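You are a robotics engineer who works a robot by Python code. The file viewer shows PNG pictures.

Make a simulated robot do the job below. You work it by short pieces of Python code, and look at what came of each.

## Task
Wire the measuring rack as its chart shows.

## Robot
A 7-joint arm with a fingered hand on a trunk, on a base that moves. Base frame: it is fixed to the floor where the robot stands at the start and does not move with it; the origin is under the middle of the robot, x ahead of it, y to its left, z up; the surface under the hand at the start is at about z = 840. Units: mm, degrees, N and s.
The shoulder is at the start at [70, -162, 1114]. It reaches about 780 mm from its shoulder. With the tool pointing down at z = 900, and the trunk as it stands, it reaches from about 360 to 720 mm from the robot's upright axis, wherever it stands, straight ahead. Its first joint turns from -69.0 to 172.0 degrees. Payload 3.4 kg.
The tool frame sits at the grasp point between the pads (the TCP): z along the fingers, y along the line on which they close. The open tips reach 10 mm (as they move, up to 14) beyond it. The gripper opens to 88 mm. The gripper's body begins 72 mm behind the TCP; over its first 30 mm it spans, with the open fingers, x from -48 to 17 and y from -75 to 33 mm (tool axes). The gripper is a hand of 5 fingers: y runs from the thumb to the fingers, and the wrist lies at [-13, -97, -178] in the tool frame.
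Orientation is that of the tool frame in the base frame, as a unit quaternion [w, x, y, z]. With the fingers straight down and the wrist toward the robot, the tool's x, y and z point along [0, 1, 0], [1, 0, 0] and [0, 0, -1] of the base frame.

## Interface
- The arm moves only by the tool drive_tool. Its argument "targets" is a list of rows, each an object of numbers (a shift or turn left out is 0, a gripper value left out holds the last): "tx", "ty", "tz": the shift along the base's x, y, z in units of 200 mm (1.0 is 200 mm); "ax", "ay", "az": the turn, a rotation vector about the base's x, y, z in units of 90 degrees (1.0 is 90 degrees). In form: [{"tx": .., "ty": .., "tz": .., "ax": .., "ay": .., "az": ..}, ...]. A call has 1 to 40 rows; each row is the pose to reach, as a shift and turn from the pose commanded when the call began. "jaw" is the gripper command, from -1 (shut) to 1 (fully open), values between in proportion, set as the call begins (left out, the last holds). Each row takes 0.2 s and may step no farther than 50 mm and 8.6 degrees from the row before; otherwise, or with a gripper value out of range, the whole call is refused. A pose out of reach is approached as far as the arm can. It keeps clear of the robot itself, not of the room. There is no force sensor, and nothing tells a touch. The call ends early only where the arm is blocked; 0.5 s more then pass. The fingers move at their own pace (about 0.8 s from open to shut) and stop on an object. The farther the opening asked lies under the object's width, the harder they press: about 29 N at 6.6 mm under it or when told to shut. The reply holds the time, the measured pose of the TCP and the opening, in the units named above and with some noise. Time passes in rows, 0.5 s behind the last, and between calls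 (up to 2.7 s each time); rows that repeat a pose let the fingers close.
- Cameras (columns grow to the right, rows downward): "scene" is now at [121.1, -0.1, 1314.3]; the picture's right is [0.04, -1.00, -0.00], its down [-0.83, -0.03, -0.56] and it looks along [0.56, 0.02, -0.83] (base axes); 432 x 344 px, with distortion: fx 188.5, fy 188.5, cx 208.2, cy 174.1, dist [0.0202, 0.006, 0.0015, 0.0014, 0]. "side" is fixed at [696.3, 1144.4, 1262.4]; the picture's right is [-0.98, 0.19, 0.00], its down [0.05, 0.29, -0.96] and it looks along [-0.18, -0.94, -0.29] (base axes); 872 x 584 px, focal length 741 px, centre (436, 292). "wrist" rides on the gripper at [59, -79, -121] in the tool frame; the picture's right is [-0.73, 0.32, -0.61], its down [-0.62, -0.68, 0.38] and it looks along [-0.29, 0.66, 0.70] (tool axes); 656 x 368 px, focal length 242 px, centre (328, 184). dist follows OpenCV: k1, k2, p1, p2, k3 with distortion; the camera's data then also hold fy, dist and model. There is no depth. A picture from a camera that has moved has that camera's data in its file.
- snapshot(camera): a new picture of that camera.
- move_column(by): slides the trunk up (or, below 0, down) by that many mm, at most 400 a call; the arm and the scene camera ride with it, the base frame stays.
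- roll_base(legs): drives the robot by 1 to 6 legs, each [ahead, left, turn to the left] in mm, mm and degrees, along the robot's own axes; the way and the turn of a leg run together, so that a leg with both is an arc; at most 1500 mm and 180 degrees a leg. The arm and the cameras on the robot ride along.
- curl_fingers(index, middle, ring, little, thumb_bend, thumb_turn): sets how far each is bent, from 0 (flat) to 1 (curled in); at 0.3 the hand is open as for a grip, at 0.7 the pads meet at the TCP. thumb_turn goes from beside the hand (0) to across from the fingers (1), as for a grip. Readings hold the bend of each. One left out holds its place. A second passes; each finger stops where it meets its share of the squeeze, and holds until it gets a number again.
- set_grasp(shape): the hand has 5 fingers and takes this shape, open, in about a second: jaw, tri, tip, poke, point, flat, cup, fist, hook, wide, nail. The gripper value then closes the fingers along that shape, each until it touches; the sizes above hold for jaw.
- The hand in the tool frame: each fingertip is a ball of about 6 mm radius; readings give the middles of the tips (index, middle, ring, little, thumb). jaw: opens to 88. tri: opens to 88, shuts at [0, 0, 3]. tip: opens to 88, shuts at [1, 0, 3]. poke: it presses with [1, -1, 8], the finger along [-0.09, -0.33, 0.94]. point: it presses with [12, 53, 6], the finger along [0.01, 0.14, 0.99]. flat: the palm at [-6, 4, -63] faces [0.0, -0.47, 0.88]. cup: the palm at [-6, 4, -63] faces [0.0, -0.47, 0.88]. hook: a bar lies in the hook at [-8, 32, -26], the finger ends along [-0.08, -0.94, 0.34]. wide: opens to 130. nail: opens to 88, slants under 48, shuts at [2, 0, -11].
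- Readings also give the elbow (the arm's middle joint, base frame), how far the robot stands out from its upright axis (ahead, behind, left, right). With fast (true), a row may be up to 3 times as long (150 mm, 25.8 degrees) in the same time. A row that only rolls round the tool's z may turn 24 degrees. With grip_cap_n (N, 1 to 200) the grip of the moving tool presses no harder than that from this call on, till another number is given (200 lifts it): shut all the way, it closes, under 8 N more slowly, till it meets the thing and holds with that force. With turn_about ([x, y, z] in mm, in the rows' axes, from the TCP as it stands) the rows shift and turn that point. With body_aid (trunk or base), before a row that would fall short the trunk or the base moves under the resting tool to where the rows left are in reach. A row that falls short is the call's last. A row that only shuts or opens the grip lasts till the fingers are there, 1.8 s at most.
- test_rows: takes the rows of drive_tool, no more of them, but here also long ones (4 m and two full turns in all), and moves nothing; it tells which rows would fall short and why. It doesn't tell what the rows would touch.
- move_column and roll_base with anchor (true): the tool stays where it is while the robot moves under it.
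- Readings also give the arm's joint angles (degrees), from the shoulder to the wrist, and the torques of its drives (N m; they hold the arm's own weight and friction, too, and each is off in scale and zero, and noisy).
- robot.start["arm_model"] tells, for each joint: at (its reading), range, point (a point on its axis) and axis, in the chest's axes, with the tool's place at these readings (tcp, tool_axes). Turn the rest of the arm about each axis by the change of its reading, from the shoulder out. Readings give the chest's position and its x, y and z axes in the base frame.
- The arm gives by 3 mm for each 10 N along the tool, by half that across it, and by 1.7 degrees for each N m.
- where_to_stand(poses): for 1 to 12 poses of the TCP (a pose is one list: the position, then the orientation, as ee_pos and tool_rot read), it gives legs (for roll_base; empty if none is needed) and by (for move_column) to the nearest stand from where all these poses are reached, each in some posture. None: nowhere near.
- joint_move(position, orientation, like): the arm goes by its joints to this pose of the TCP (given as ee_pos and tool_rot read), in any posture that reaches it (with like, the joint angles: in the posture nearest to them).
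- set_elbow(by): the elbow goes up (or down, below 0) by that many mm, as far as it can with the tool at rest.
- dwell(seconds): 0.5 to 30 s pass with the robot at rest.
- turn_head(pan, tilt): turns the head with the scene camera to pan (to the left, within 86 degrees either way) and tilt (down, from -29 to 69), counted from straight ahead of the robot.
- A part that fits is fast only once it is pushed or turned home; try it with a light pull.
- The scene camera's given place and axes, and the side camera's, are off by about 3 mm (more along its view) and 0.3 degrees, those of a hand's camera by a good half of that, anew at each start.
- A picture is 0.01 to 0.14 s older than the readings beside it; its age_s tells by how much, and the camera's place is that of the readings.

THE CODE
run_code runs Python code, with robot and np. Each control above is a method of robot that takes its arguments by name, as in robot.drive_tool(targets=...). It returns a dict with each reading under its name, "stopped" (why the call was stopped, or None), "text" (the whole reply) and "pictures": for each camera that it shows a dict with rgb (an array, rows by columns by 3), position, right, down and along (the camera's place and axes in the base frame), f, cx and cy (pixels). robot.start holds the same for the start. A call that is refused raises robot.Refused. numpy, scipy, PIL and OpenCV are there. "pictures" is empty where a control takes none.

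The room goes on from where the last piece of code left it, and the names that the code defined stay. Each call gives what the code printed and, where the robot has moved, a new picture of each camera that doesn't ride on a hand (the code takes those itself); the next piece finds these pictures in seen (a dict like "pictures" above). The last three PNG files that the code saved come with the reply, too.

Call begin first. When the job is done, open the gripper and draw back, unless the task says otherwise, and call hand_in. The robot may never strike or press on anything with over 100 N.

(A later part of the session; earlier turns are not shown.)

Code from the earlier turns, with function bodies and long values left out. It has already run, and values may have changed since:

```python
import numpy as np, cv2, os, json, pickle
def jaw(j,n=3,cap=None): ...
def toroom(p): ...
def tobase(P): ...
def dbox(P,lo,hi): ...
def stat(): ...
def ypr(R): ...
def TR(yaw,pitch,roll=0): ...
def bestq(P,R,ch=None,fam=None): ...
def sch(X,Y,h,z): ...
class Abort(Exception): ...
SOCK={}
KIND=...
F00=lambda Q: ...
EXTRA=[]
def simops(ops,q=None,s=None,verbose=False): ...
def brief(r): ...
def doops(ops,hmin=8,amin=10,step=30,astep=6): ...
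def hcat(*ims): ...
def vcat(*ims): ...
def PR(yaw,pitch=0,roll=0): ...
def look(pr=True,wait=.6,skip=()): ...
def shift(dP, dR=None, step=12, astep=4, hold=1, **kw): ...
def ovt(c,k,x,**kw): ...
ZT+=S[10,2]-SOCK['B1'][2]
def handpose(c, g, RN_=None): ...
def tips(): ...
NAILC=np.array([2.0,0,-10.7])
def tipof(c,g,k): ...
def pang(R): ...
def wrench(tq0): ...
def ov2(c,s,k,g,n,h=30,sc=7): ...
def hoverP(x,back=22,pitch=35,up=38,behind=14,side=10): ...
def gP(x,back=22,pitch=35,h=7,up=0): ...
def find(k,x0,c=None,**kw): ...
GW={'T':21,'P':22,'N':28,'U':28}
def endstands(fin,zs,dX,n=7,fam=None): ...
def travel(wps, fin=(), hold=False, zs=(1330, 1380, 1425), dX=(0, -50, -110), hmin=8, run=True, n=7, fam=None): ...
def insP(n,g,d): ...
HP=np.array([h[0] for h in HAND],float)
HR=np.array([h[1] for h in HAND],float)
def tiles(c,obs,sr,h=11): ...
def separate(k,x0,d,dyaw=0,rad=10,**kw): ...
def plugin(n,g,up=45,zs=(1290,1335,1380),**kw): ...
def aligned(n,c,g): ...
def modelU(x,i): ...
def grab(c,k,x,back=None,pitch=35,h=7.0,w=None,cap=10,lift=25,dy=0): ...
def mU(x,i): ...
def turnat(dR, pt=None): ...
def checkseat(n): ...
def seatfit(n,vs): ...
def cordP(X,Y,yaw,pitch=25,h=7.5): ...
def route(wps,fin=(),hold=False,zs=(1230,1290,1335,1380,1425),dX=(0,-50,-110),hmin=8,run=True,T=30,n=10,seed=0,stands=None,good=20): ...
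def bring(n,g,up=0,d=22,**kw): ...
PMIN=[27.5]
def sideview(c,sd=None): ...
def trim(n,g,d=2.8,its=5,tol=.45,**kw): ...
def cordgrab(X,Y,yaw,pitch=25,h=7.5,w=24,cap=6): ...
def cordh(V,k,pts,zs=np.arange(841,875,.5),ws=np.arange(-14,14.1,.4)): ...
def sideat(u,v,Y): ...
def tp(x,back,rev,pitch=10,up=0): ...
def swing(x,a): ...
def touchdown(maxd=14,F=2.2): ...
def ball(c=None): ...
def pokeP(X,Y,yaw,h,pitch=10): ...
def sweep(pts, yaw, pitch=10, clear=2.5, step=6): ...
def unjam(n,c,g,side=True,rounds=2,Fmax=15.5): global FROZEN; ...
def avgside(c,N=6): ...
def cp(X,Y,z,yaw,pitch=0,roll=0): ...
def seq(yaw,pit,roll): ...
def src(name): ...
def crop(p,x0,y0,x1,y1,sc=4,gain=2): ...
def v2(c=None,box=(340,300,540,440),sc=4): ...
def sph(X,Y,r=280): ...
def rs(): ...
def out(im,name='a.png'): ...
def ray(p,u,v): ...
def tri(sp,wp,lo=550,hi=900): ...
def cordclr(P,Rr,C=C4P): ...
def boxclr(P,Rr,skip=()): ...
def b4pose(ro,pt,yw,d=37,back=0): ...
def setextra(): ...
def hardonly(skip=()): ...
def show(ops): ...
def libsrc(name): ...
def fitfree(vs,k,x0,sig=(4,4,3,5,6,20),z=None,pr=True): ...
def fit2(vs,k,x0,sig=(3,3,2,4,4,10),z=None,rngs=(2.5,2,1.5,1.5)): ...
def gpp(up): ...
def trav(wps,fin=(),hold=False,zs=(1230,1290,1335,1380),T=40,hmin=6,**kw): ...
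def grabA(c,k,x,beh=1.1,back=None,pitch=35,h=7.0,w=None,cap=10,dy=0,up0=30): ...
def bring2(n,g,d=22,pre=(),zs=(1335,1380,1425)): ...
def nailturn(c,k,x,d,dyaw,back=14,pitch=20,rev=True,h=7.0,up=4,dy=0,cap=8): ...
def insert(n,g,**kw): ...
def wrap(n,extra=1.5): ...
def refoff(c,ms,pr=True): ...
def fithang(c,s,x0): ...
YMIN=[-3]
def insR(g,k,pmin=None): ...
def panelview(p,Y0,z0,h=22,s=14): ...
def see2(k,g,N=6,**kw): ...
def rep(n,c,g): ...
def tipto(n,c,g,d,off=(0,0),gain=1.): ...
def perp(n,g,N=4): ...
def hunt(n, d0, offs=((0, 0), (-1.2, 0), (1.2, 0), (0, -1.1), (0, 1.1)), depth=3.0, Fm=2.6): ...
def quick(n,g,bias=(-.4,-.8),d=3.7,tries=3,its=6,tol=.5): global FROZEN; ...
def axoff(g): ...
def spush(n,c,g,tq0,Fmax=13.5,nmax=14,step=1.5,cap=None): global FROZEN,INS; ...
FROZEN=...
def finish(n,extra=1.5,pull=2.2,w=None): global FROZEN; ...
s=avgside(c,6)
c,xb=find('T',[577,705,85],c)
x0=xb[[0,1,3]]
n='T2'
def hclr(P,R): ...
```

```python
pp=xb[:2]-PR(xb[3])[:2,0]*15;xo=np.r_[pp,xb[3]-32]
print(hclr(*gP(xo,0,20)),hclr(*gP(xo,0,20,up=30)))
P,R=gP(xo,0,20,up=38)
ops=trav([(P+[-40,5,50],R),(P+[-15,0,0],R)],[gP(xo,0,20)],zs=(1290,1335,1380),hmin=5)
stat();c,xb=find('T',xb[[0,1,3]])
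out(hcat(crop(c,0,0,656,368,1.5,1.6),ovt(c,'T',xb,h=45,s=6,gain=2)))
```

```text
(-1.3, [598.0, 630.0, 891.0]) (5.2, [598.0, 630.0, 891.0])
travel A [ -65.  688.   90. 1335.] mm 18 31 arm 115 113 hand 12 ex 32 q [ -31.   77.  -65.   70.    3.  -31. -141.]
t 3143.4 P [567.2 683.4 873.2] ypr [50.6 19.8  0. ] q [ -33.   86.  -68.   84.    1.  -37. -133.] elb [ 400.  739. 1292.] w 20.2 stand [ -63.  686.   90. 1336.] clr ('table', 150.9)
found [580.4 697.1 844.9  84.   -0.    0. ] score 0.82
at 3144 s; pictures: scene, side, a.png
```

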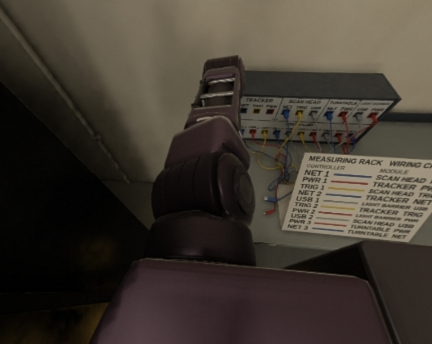

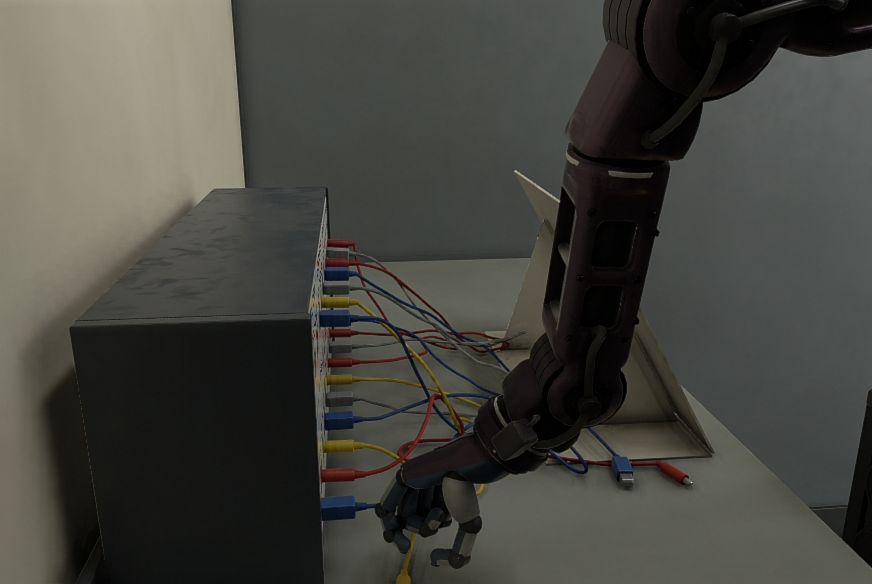

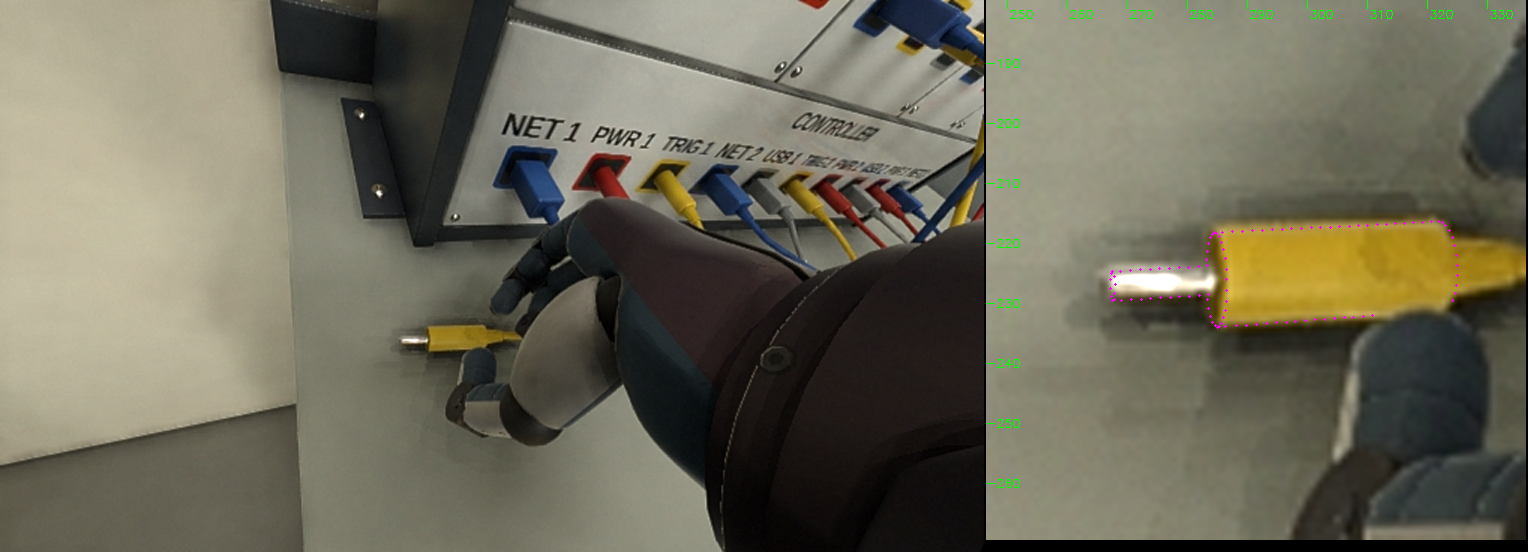

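```python
L=[]
for back in (10,13,16):
    for pt in (10,15,20,25):
        for dy in (-20,-25,-30,-35,-40):
            pp=xb[:2]-PR(xb[3])[:2,0]*back;xo=np.r_[pp,xb[3]+dy]
            L.append((min(hclr(*gP(xo,0,pt,up=u))[0] for u in (0,7,14,22,30)),back,pt,dy))
L.sort(reverse=True);print(L[:12])
```

```text
[(4.3, 10, 10, -40), (4.2, 10, 15, -40), (3.4, 13, 10, -40), (3.2, 10, 15, -35), (2.9, 10, 20, -40), (2.7, 10, 20, -35), (2.5, 10, 25, -40), (2.0, 13, 15, -35), (1.8, 10, 20, -30), (1.8, 10, 10, -35), (1.5, 13, 15, -40), (1.4, 10, 25, -35)]
at 3144 s; pictures: none, as the robot has not moved
```

```python
pp=xb[:2]-PR(xb[3])[:2,0]*12
xo=np.r_[pp,xb[2],xb[3]-35,0,0]
GW0=dict(GW);GW['T']=24
try: im=nailturn(c,'T',xo,[-52,5],20,back=0,pitch=15,rev=False,h=6.8,up=3,cap=7)
finally: GW.update(GW0)
shift([8,-18,8]);stat();c,xb=find('T',[525,700,80])
out(vcat(im,hcat(crop(c,0,0,656,368,1.3,1.6),ovt(c,'T',xb,h=45,s=5,gain=2))))
```

```text
down err [-0.1 -0.5 -0.3] F [ 0.7 -0.2 -1.3]
(6.2, [3.2, 6.7, -11.1], [1.7, -11.3, -11.1])
(5.9, [3.2, 6.7, -11.1], [1.7, -11.3, -11.1])
t 3160.6 P [538.1 673.3 876.9] ypr [69.2 15.1  0.3] q [ -38.   87.  -70.   88.  -20.  -43. -129.] elb [ 399.  735. 1297.] w 22.8 stand [ -64.  686.   90. 1336.] clr ('chart', 131.1)
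found [528.7 703.  844.9  94.   -0.   -0. ] score 0.87
at 3161 s; pictures: scene, side, a.png
```

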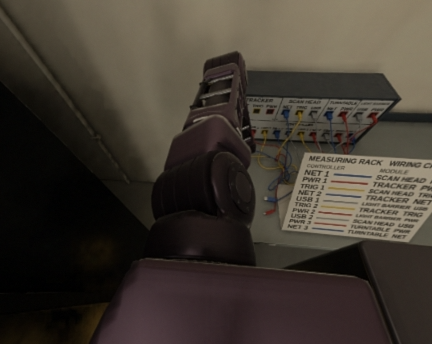

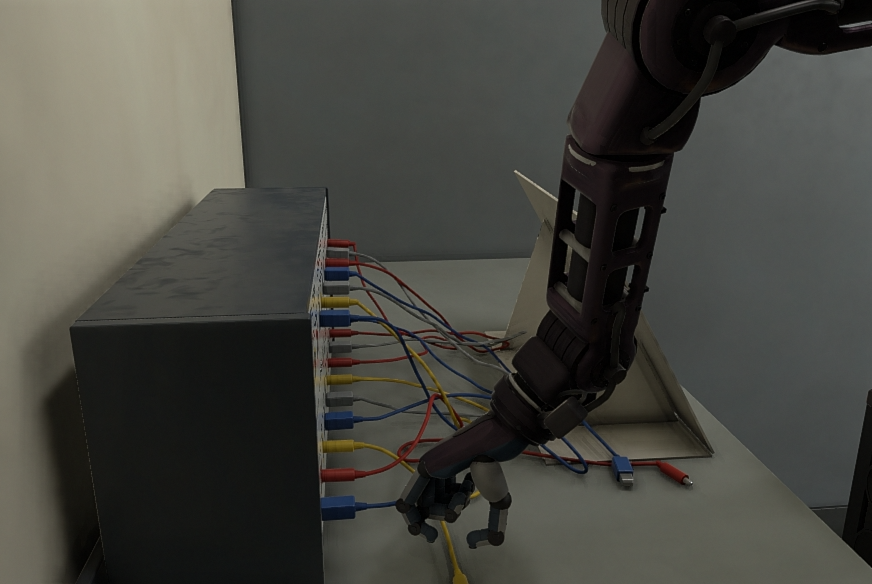

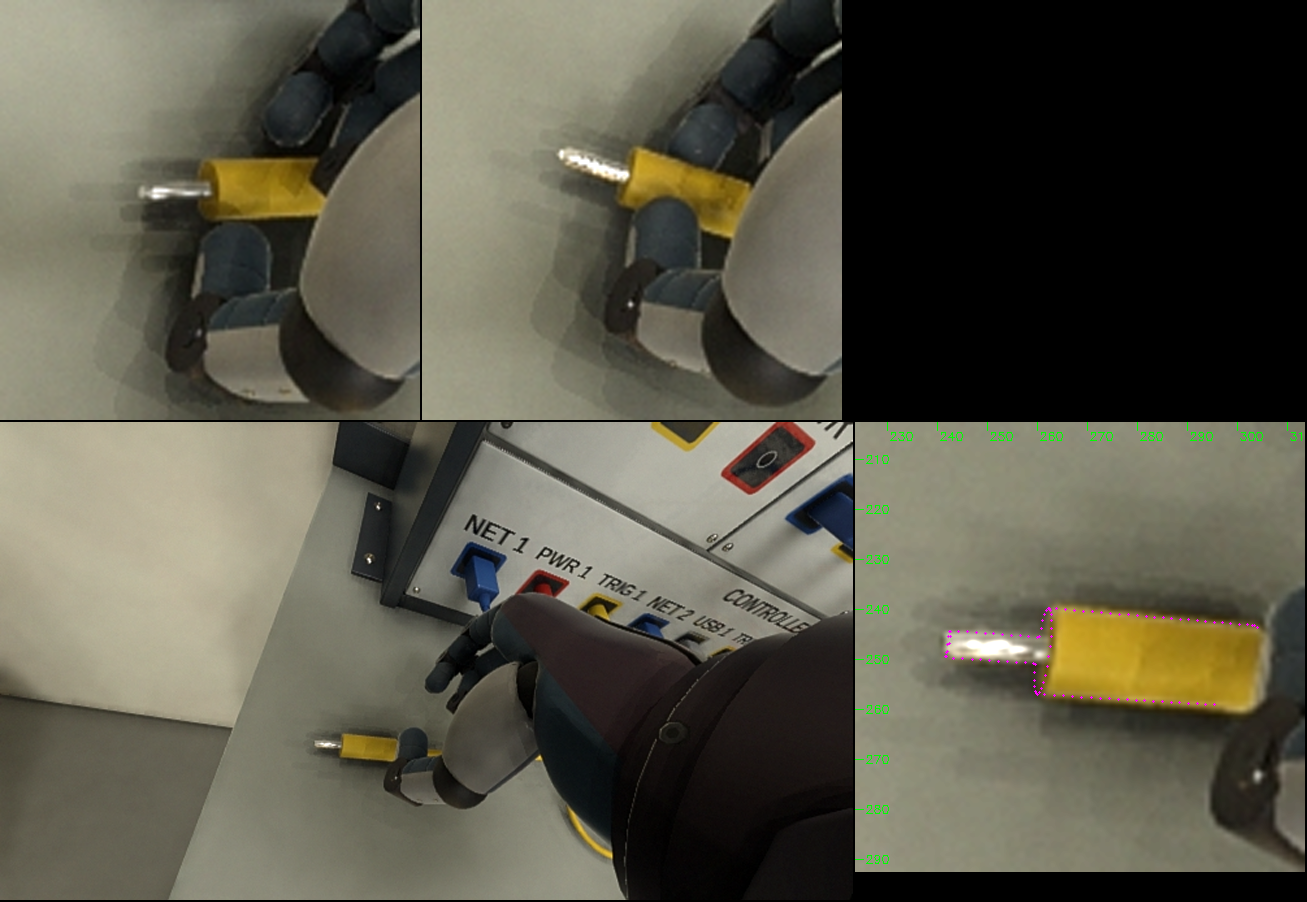

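```python
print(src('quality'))
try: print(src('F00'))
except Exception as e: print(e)
PMIN[0]=5;YMIN[0]=-10
for m in ('T1','T2','T3'):
    for pt in (15,20,25,30,35):
        g0=np.array([22,-1.5,-10.7+20*np.tan(np.radians(pt)),0,35-pt,0]);fin=[insP(m,g0,22),insP(m,g0,-13)]
        E=endstands(fin,(1335,1380,1425),(0,-50),n=3);o=[]
        for e in E:
            ch=sch(e[1],e[2],90,e[3]);sc,q=bestq(*fin[1],ch,fam=F00);o.append((round(sc),e[1:],q[4:].round(0).tolist()))
        print(m,pt,o)
```

```text
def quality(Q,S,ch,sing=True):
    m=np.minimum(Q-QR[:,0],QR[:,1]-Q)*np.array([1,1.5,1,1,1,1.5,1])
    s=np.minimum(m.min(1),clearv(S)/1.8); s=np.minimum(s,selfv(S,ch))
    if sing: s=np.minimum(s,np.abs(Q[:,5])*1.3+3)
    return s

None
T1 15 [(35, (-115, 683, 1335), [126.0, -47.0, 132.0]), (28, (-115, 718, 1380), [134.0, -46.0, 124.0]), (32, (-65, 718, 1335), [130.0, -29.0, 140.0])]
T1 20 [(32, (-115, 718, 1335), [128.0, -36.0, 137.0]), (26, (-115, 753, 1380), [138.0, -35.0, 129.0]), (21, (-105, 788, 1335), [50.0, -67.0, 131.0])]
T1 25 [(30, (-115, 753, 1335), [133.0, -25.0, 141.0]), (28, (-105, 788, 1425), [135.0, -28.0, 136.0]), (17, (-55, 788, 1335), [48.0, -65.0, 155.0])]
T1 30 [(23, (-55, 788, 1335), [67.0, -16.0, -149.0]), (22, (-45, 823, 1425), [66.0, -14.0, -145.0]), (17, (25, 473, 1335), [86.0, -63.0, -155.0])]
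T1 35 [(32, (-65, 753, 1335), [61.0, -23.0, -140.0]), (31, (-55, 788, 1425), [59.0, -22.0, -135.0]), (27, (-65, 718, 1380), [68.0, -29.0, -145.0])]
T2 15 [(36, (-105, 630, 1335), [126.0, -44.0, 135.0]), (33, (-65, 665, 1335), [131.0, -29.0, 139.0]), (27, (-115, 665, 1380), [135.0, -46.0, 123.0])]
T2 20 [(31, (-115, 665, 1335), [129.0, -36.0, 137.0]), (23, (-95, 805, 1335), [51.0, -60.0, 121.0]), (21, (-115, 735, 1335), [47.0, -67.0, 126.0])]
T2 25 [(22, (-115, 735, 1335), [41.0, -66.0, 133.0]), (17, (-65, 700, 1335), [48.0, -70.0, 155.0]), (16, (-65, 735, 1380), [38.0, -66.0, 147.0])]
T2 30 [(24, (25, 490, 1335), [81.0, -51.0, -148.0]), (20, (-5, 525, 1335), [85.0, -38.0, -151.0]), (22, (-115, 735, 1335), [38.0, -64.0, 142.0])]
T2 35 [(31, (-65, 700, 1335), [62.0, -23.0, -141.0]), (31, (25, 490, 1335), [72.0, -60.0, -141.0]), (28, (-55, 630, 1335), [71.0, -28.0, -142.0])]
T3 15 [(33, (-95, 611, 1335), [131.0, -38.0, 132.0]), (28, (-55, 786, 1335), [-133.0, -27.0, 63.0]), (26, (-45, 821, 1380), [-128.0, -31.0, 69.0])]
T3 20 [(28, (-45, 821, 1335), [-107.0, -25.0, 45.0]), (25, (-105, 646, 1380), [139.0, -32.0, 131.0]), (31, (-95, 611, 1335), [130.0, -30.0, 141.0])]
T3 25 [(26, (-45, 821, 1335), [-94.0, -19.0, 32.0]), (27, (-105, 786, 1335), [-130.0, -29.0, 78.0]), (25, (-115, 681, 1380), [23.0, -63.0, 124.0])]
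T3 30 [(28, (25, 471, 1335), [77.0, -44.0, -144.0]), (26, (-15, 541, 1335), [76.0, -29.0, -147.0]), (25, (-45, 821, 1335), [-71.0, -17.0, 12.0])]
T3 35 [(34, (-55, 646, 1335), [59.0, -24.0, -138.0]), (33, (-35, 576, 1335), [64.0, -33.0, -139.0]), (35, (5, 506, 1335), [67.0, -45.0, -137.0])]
at 3161 s; pictures: none, as the robot has not moved
```

```python
x0=xb[[0,1,3]]
for pt in (32,35,38,41):
    P,R=gP(x0,22,pt,h=6.3);H=toroom(HP@R.T+tobase(P));zc=np.sort(H[:,2]-HR-ZT)[:8].round(1)
    print(pt,hclr(P,R),zc)
    Ph,Rh=hoverP(x0,22,pitch=pt)
    try:
        ops=travel([(Ph+[0,0,20],Rh),(Ph,Rh)],[(P,R)],zs=(1230,1290,1335,1380),run=False,hmin=3)
        r=simops(ops+[('go',(P,R))]);print(pt,brief(r),[o[:1] if o[0]=='go' else o for o in ops])
    except Abort as e: print(pt,e)
```

```text
32 (28.3, [598.0, 630.0, 891.0]) [-1.5 10.9 12.8 13.  25.  31.7 32.4 35.6]
travel A [ -65.  690.   90. 1380.] mm 24 31 arm 63 72 hand 17 ex 3 q [-32.  53. -69.  35. -74. -50. -97.]
32 {'ok': True, 'mm': 24, 'arm': 63, 'hand': -2, 'leg': 55, 'q': array([-32.,  53., -69.,  35., -74., -50., -97.]), 'me': 31, 's': array([ -65.,  690.,   90., 1380.])} [('acol', 1380), ('base', -65, 690), ('go',)]
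35 (28.8, [598.0, 630.0, 891.0]) [-3.7  9.8 10.3 12.6 23.  29.6 30.2 34.5]
travel A [-105.  655.   90. 1336.] mm 23 29 arm 54 61 hand 16 ex 31 q [-33.  63. -69.  42. -73. -50. -93.]
35 {'ok': True, 'mm': 23, 'arm': 54, 'hand': -4, 'leg': 76, 'q': array([-33.,  63., -69.,  42., -73., -50., -93.]), 'me': 31, 's': array([-105.,  655.,   90., 1336.])} [('anchor', -105, np.float64(685.6086717712711)), ('base', -105, 655), ('go',)]
38 (28.9, [598.0, 630.0, 891.0]) [-5.9  6.8  9.7 12.2 21.  26.6 28.5 33.3]
travel A [-105.  656.   90. 1336.] mm 22 29 arm 50 56 hand 16 ex 30 q [-32.  60. -69.  37. -75. -52. -88.]
38 {'ok': True, 'mm': 22, 'arm': 50, 'hand': -7, 'leg': 76, 'q': array([-32.,  60., -70.,  37., -75., -52., -88.]), 'me': 29, 's': array([-105.,  656.,   90., 1336.])} [('anchor', -105, np.float64(685.6086717712711)), ('base', -105, 656), ('go',)]
41 (28.4, [598.0, 630.0, 891.0]) [-8.1  3.7  9.  11.7 18.8 23.5 26.7 31.9]
travel A [-105.  656.   90. 1336.] mm 20 25 arm 44 49 hand 15 ex 31 q [-31.  56. -71.  30. -78. -54. -83.]
41 {'ok': True, 'mm': 20, 'arm': 44, 'hand': -9, 'leg': 76, 'q': array([-31.,  57., -71.,  31., -78., -54., -83.]), 'me': 27, 's': array([-105.,  656.,   90., 1336.])} [('anchor', -105, np.float64(685.6086717712711)), ('base', -105, 656), ('go',)]
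at 3161 s; pictures: none, as the robot has not moved
```

```python
Ph,Rh=hoverP(x0,22,pitch=35)
shift([0,0,15])
ops=trav([(Ph+[0,0,20],Rh),(Ph,Rh)],[gP(x0,22,35)],zs=(1290,1335),hmin=5)
stat();c,x=find('T',x0)
c,g,im=grab(c,'T',x,pitch=35,h=6.1);print('axoff',axoff(g));out(im);stat()
```

```text
travel A [-105.  655.   90. 1336.] mm 24 28 arm 54 59 hand 16 ex 30 q [-32.  63. -71.  42. -72. -50. -93.]
t 3167.2 P [541.1 674.6 876.2] ypr [93.8 35.1 -0.2] q [-39.  71. -71.  52. -67. -55. -94.] elb [ 336.  652. 1233.] w 22.8 stand [-106.  654.   90. 1337.] clr ('chart', 52.8)
found [528.9 702.7 844.9  92.3  -0.   -0. ] score 0.92
down err [-0.  -0.5 -0.6] F [ 0.7  0.4 -6. ]
hold [19.1 -2.8  1.1  2.1  0.5  0.3] (4.8, [2.8, 6.3, -9.6], [2.7, -11.9, -10.4])
axoff -0.1
t 3177.2 P [532.1 685.8 860.5] ypr [91.9 35.  -0.2] q [-37.  70. -69.  54. -64. -53. -98.] elb [ 334.  654. 1225.] w 4.8 stand [-106.  656.   90. 1337.] clr ('chart', 63.1)
at 3177 s; pictures: scene, side, a.png
```

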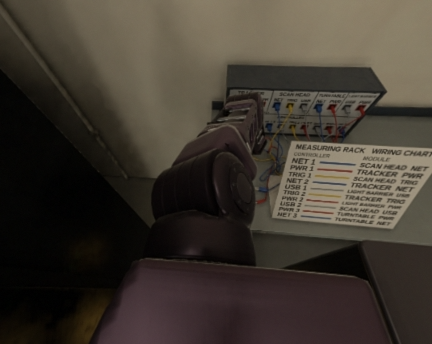

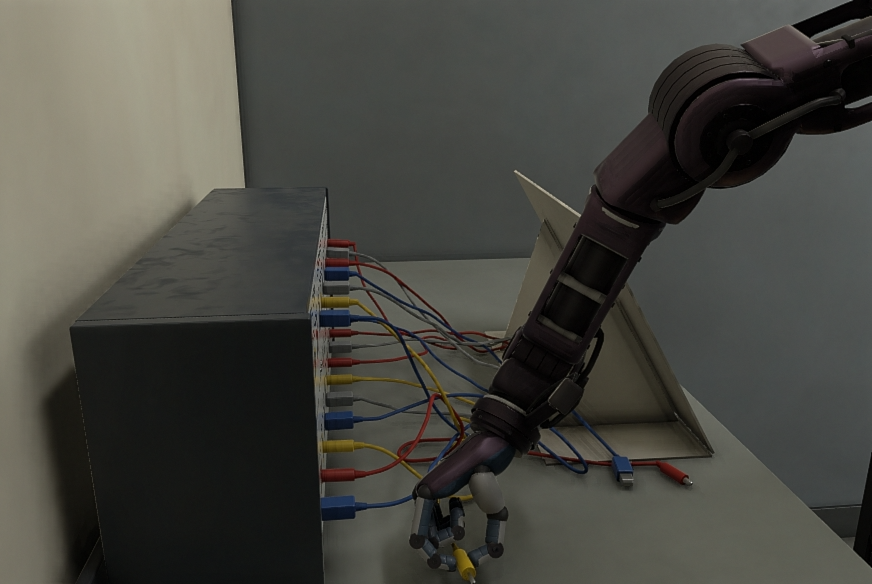

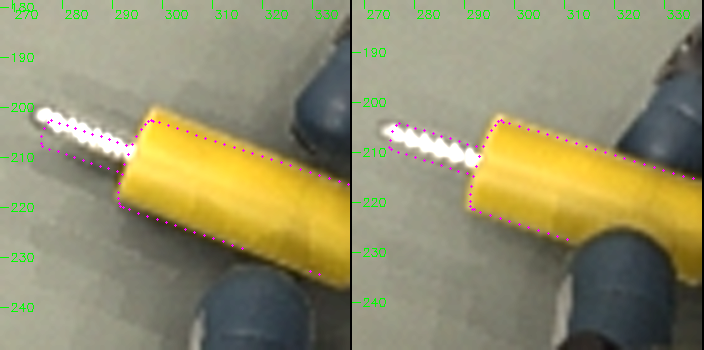

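```python
doops([('go',(np.array([525,675,900.]),TR(75,35)))],hmin=3,step=12,astep=4)
c,s,g=see2('T',g,rngs=(4,3,2,1.5));print(g.round(1),'axoff',axoff(g),tips());stat()
out(hcat(ov2(c,s,'T',g,n,h=30,sc=9),crop(s,400,440,540,584,4,1.8)))
```

```text
[20.1 -3.   0.1  4.7  9.1  0.3] axoff 1.4 (4.9, [2.8, 6.3, -9.6], [2.7, -11.9, -10.4])
t 3179.1 P [523.  675.4 899.5] ypr [75.5 34.9  0.1] q [ -43.   82.  -68.   80.  -40.  -57. -105.] elb [ 352.  688. 1281.] w 4.9 stand [-106.  656.   90. 1337.] clr ('chart', 68.6)
at 3179 s; pictures: scene, side, a.png
```

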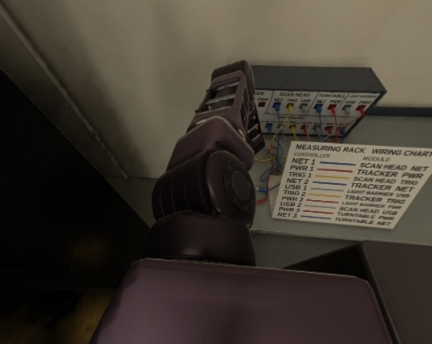

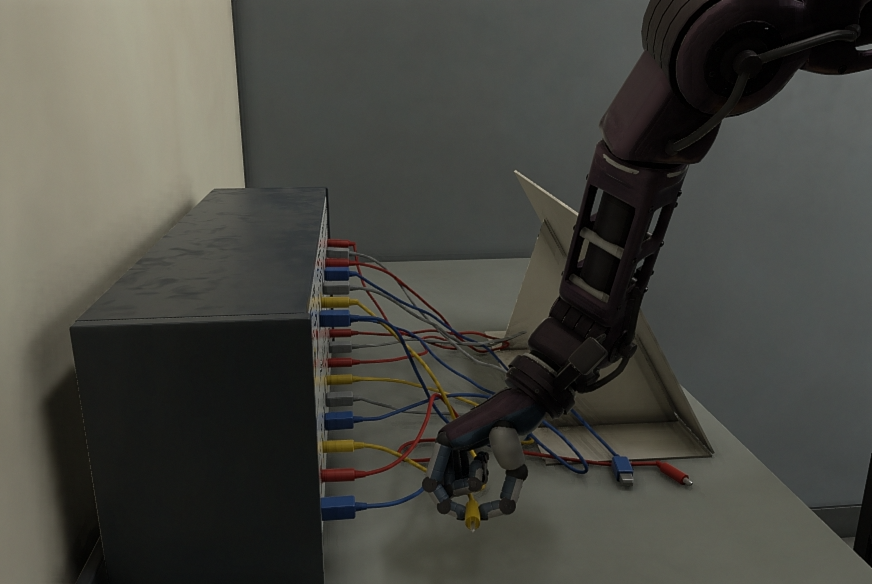

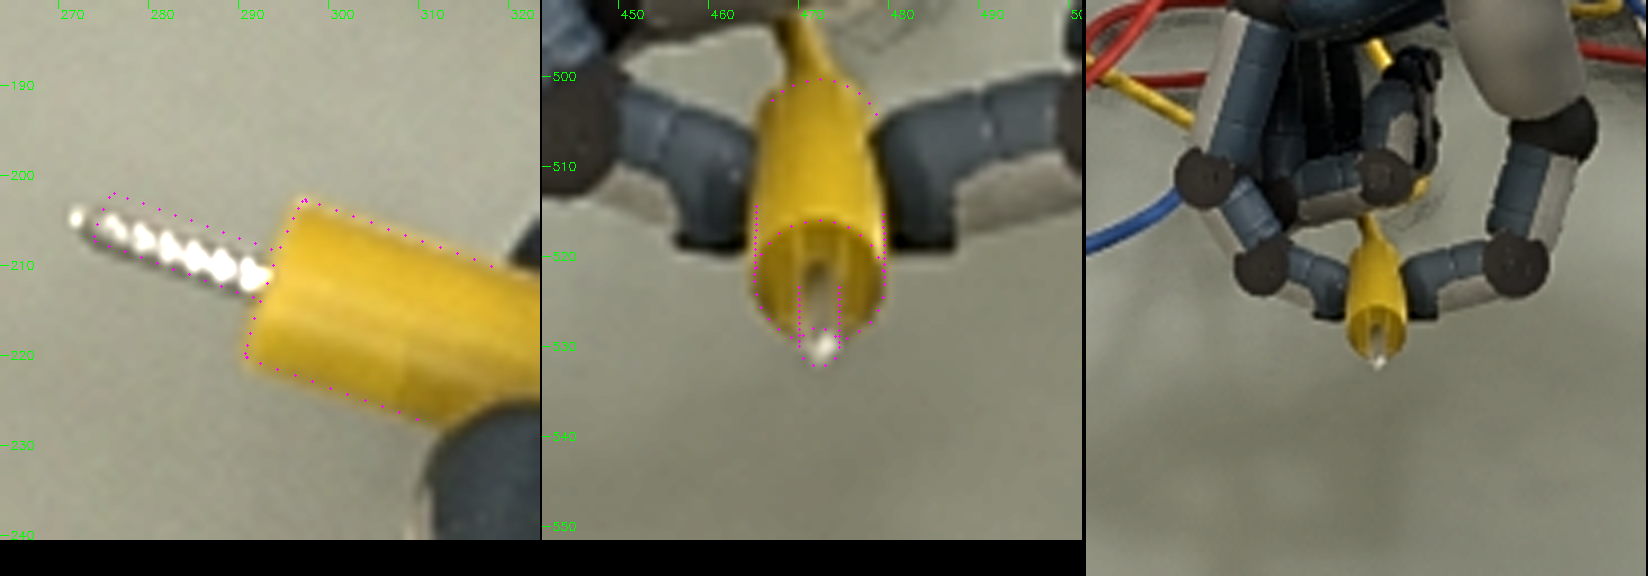

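```python
PMIN[0]=29;YMIN[0]=-2
P,R=insP(n,g,22);print(P,ypr(R))
ops=trav([(np.array([515,660,950.]),TR(50,33)),(np.array([525,625,1005.]),TR(15,31)),(P+[-35,5,10],R)],[(P,R),insP(n,g,-14)],hold=True,zs=(1335,1380))
stat();c,s,g=see2('T',g,rngs=(5,4,3,2,1.5));print(tips(),g.round(1),'axoff',axoff(g))
r=simops([('go',insP(n,g,22)),('go',insP(n,g,-14))],verbose=True)
out(hcat(crop(s,310,250,690,584,2.8,1.5),ov2(c,s,'T',g,n)))
```

```text
[ 593.94  588.67 1003.71] [-2. 29.  0.]
travel D [  -5.  523.   90. 1380.] mm 5 15 arm 69 80 hand 62 ex 0 q [ -23.   98.  -52.   87.   76.  -56. -157.]
t 3191.3 P [ 560.2  593.4 1013.8] ypr [-2.1 29.  -0.1] q [ -21.  103.  -53.  106.   69.  -61. -140.] elb [ 461.  625. 1420.] w 4.3 stand [  -5.  525.   90. 1378.] clr ('rack', 149.6)
(4.3, [2.7, 7.0, -10.5], [1.0, -13.3, -11.2]) [21.2 -4.6 -2.4  6.4 13.3  0.3] axoff 0.7
   go True [ 594.  587. 1000.] [ -22.  100.  -54.   96.   71.  -57. -148.] 24 110 52
   go True [ 630.  587. 1000.] [ -22.   98.  -53.   87.   75.  -56. -157.] 15 78 16
at 3192 s; pictures: scene, side, a.png
```

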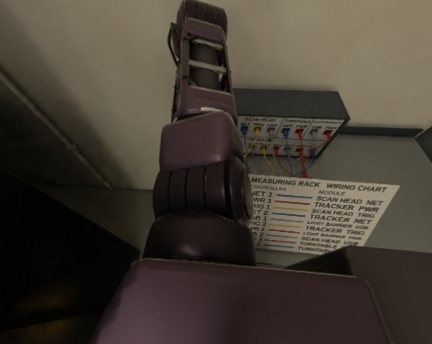

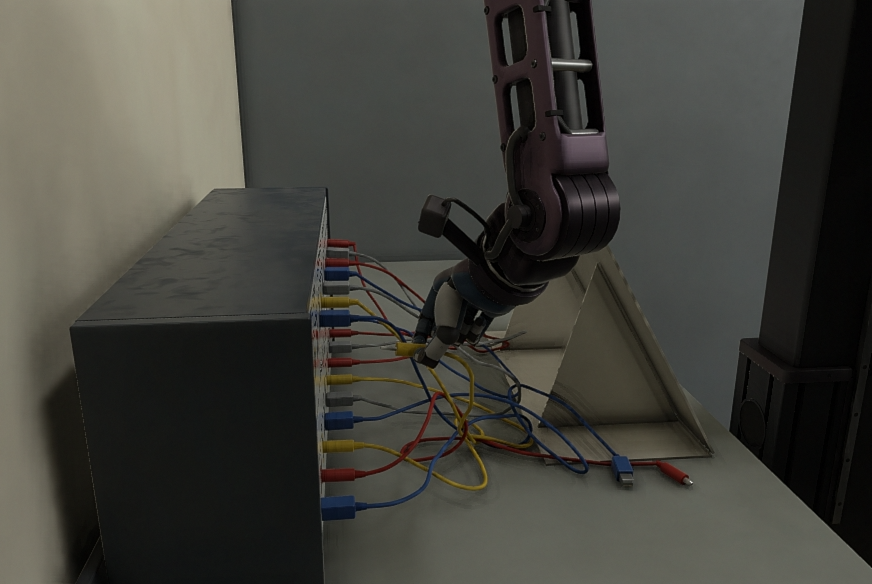

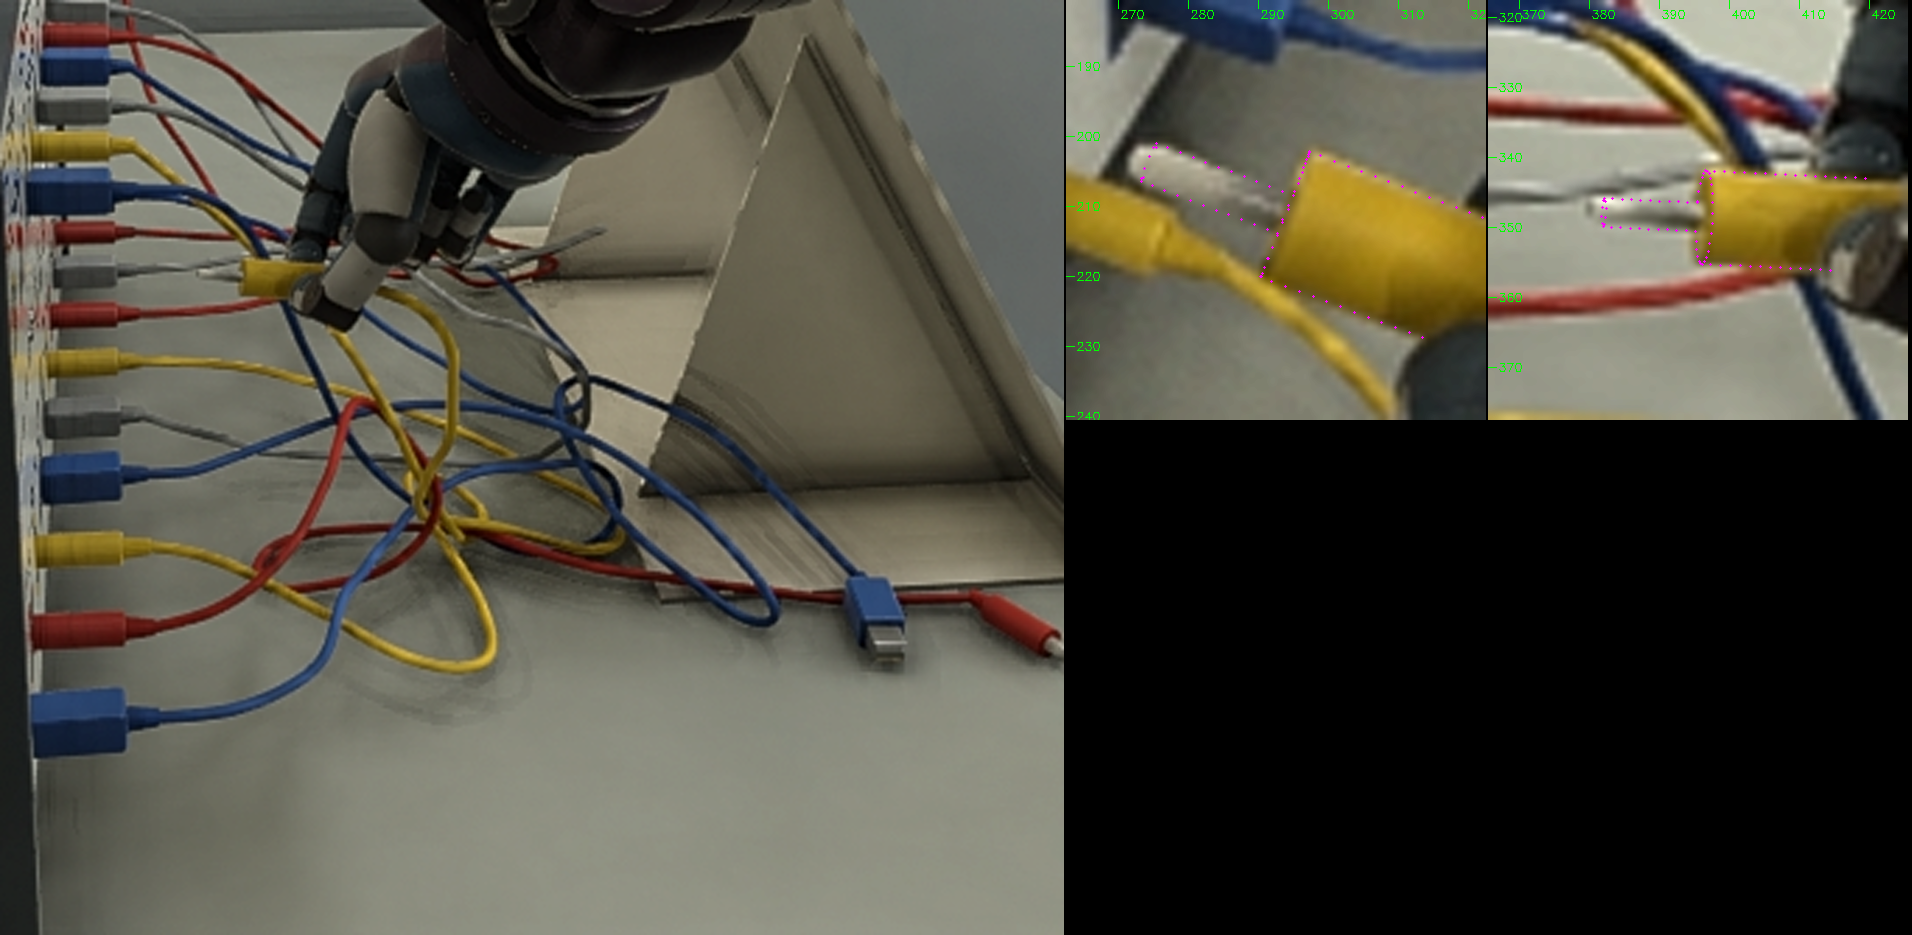

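```python
for pm,ym in ((24,-3),(25,-3),(26,-2),(27,-2),(29,-2)):
    PMIN[0]=pm;YMIN[0]=ym;r=simops([('go',insP(n,g,22)),('go',insP(n,g,-15))]);print(pm,ym,r['ok'],r['mm'],r['q'])
    if r['ok'] and r['mm']>=7: break
doops([('go',insP(n,g,20))],hmin=3,step=12,astep=4)
c,s,g=see2('T',g,N=3,rngs=(4,3,2,1.5));rep(n,c,g)
tipto(n,c,g,6)
c,s,g,res,tq=quick(n,g,bias=(-.1,-.3),tries=2);print(res,'axoff',axoff(g),tips())
out(ov2(c,s,'T',g,n,h=26,sc=10));stat()
```

```text
24 -3 True 5 [ -21.   99.  -54.   84.   84.  -54. -167.]
25 -3 True 7 [ -21.   99.  -54.   85.   82.  -54. -165.]
T2 tip [-21.97  -1.35  -0.22] ang [2.1 4.3 1. ] g [22.  -3.6 -2.7  5.2 14.3  0.3] loc 98 [ 0.01 -0.28 -0.13 -0.12  0.   -0.  ]
  tip [-5.8 -0.7  2.4] ang [1.4 8. ] loc 50 w 4.4
  tip [-4.  -0.7 -0.9] ang [-0.2  6.3] loc 46 w 4.4
  tip [-3.8 -0.2 -0.1] ang [-0.5  7.4] loc 43 w 4.4
 try [ 0.9 -1.7 -0.3] [0.7 0.  0.1]
 try [ 1.1 -1.2 -0.9] [1.5 0.7 0.2]
in axoff -0.7 (4.3, [3.6, 7.2, -8.8], [2.2, -11.5, -10.8])
t 3200.4 P [616.8 589.1 998. ] ypr [-2.9 25.1 -0.1] q [ -21.   99.  -54.   88.   80.  -56. -161.] elb [ 462.  618. 1399.] w 4.3 stand [  -5.  524.   90. 1378.] clr ('rack', 83.0)
at 3200 s; pictures: scene, side, a.png
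```

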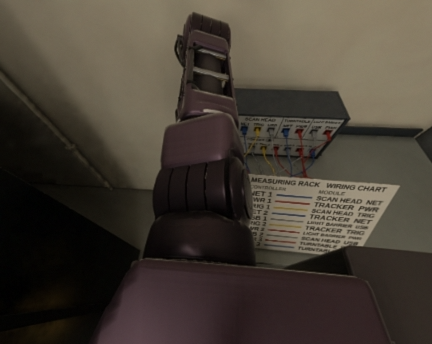

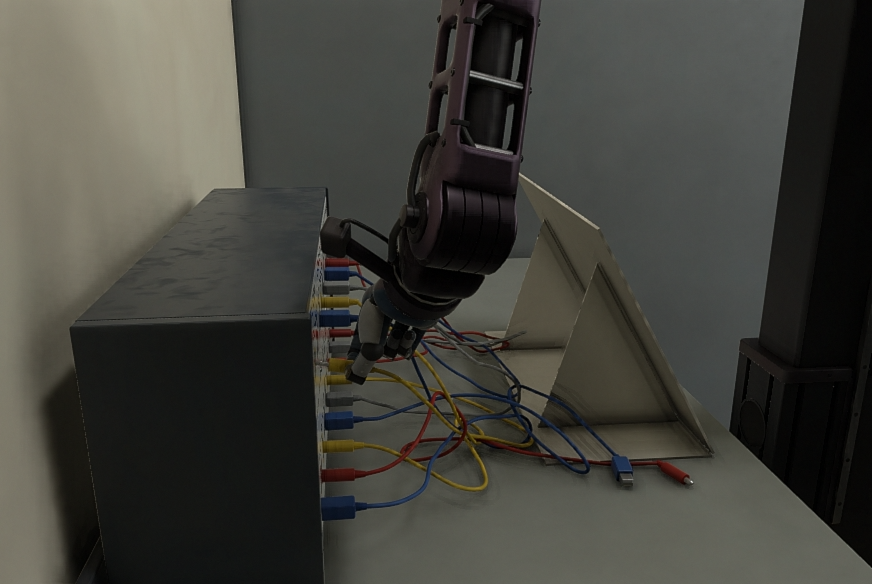

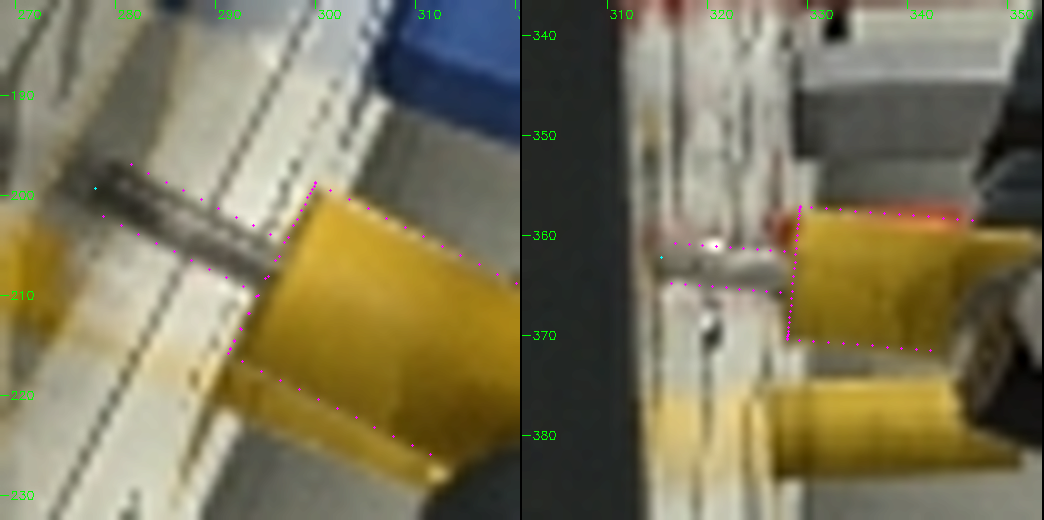

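```python
def levelup(n,c,g,tq,its=3):
    global FROZEN
    k=KIND[n];FROZEN=True
    try:
        for i in range(its):
            a=pang(handpose(c,g)[1]);L=np.linalg.norm(tipof(c,g,k)-(c['P']+c['R']@NAILC));d=np.clip(np.tan(np.radians([a[0],a[1]-1.5]))*L,-2,2)
            if np.abs(d).max()<.7: break
            F=wrench(tq);shift(np.r_[.7 if F[0]<3.5 else 0,d],step=2);c,s,g=see2(k,g,N=3,sp=1.3,spit=4,rngs=(3,2,1.5))
            print('  lev',d.round(1),'tip',(tipof(c,g,k)-SOCK[n]).round(1),'ang',pang(handpose(c,g)[1])[:2].round(1),'F',wrench(tq).round(1),'w',tips()[0],'o',axoff(g))
    finally: FROZEN=False
    return c,g
c,g=levelup(n,c,g,tq)
c,s,g,res=spush(n,c,g,tq,Fmax=5,nmax=4)
if res!='lost':
    jaw(-1,2,cap=17);print(tips())
    c,s,g,res=spush(n,c,g,tq,Fmax=16,nmax=12)
out(ov2(c,s,'T',g,n,h=30,sc=9));stat()
```

```text
lev [-0.7  2. ] tip [ 1.7 -0.4 -0.4] ang [3.  3.7] F [3.4 1.1 0.4] w 4.7 o 0.4
  lev [1.8 1.3] tip [2.5 0.5 0.7] ang [2.  3.3] F [3.7 1.6 0.6] w 4.7 o 1.6
  lev [1.2 1.1] tip [ 3.5 -0.8  0.4] ang [0.3 2. ] F [3.8 1.4 0.9] w 4.6 o 3.3
4.3(5,2,1 w4.6 o1.1)
force
(4.6, [2.7, 6.8, -10.2], [4.2, -11.5, -12.4])
4.6(4,1,0 w4.6 o1.8) 5.2(5,1,1 w4.5 o0.6) 5.3(6,2,1 w4.5 o0.5) 6.9(9,2,0 w4.5 o0.2) 7.2(10,1,0 w4.5 o0.5) 8.6(11,2,0 w4.6 o0.3) 11.9(9,2,1 w4.5 o-0.4)
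home
t 3213.8 P [ 628.3  591.2 1005.1] ypr [-3.1 25.2 -0. ] q [ -20.   99.  -54.   85.   82.  -56. -165.] elb [ 461.  619. 1399.] w 4.5 stand [  -7.  524.   90. 1380.] clr ('rack', 76.4)
at 3214 s; pictures: scene, side, a.png
```

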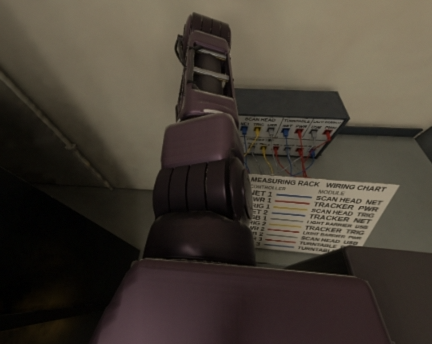

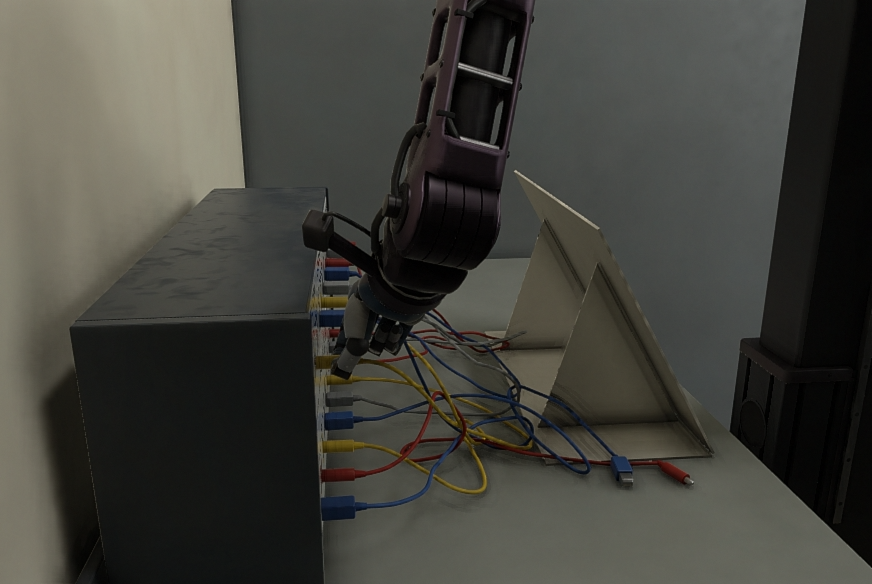

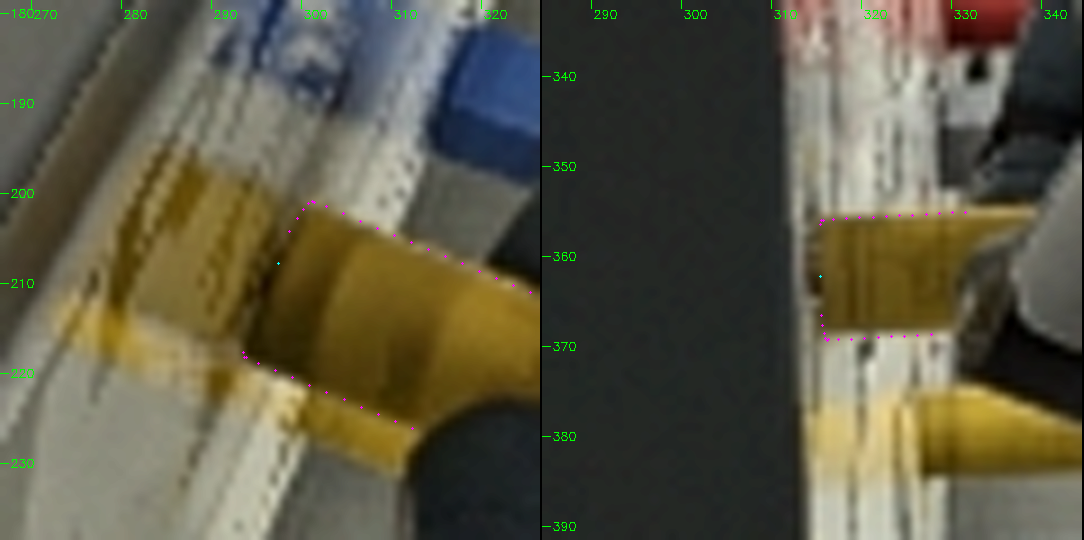

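```python
shift([1.3,-.5,-.6]);print(wrench(tq).round(1))
c,s=wrap(n,extra=1.5)
```

```text
[9.7 1.3 0. ]
pressed 10.5 pulled -3.3 after 4
T2 seated [ 0.5  0.   0.  -0.1  3.4  0. ]
t 3225.9 P [ 576.2  544.6 1058.4] ypr [28.  29.9  0.2] q [ -19.  112.  -80.  120.   20.  -50. -119.] elb [ 449.  626. 1466.] w 20.0 stand [  -4.  524.   90. 1379.] clr ('chart', 105.5)
T2 side [ 0.5 -0.   0.2  0.2  1.3  0. ] both [ 0.6 -0.   0.2 -0.3  3.6 -0. ]
at 3227 s; pictures: scene, side, a.png
```

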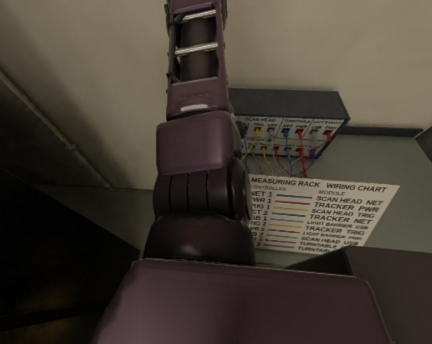

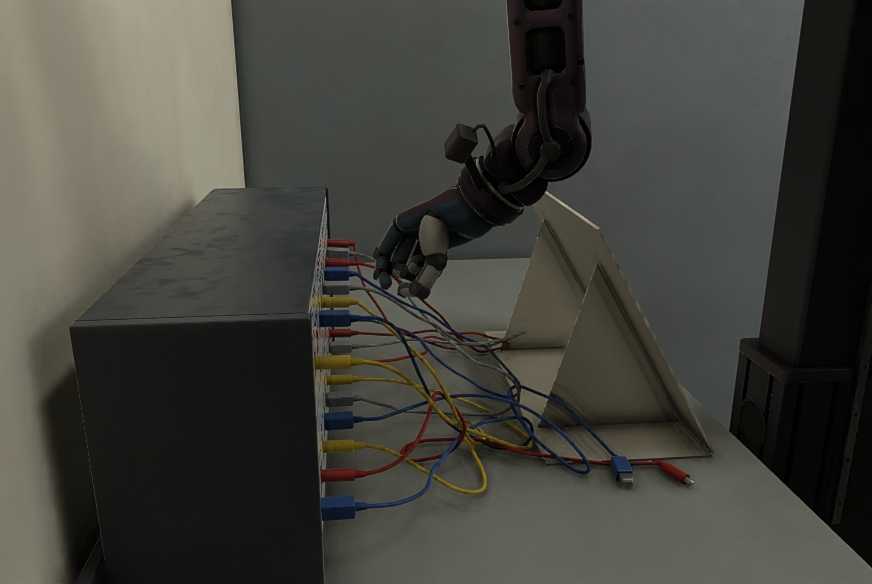

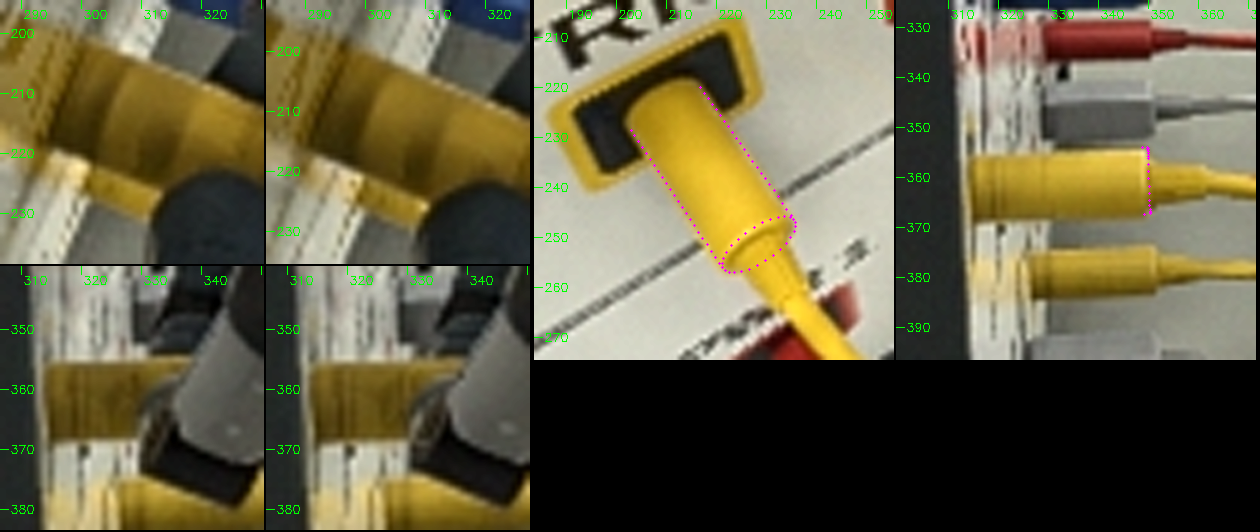

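```python
ops=trav([(np.array([500,600,1085.]),TR(25,26)),(np.array([400,660,1010.]),TR(30,15)),(np.array([370,660,960.]),TR(20,10))],zs=(1335,1380))
stat();c=look();s=avgside(c,6)
out(vcat(crop(c,0,0,656,368,2.2,1.5),crop(s,400,350,760,530,4,1.5)))
```

```text
travel A [-115.  700.   90. 1378.] mm 22 22 arm 106 106 hand 55 ex 60 q [ -14.   97.  -84.  116.   34.  -46. -134.]
t 3234.5 P [367.9 659.1 961.5] ypr [19.8  9.9  0.1] q [ -15.   97.  -83.  117.   34.  -47. -135.] elb [ 352.  771. 1387.] w 20.0 stand [-114.  701.   89. 1378.] clr ('chart', 207.4)
loc 7 [ 0.22 -0.09  0.38 -0.08 -0.07  0.02] rms 0.13
at 3235 s; pictures: scene, side, a.png
```

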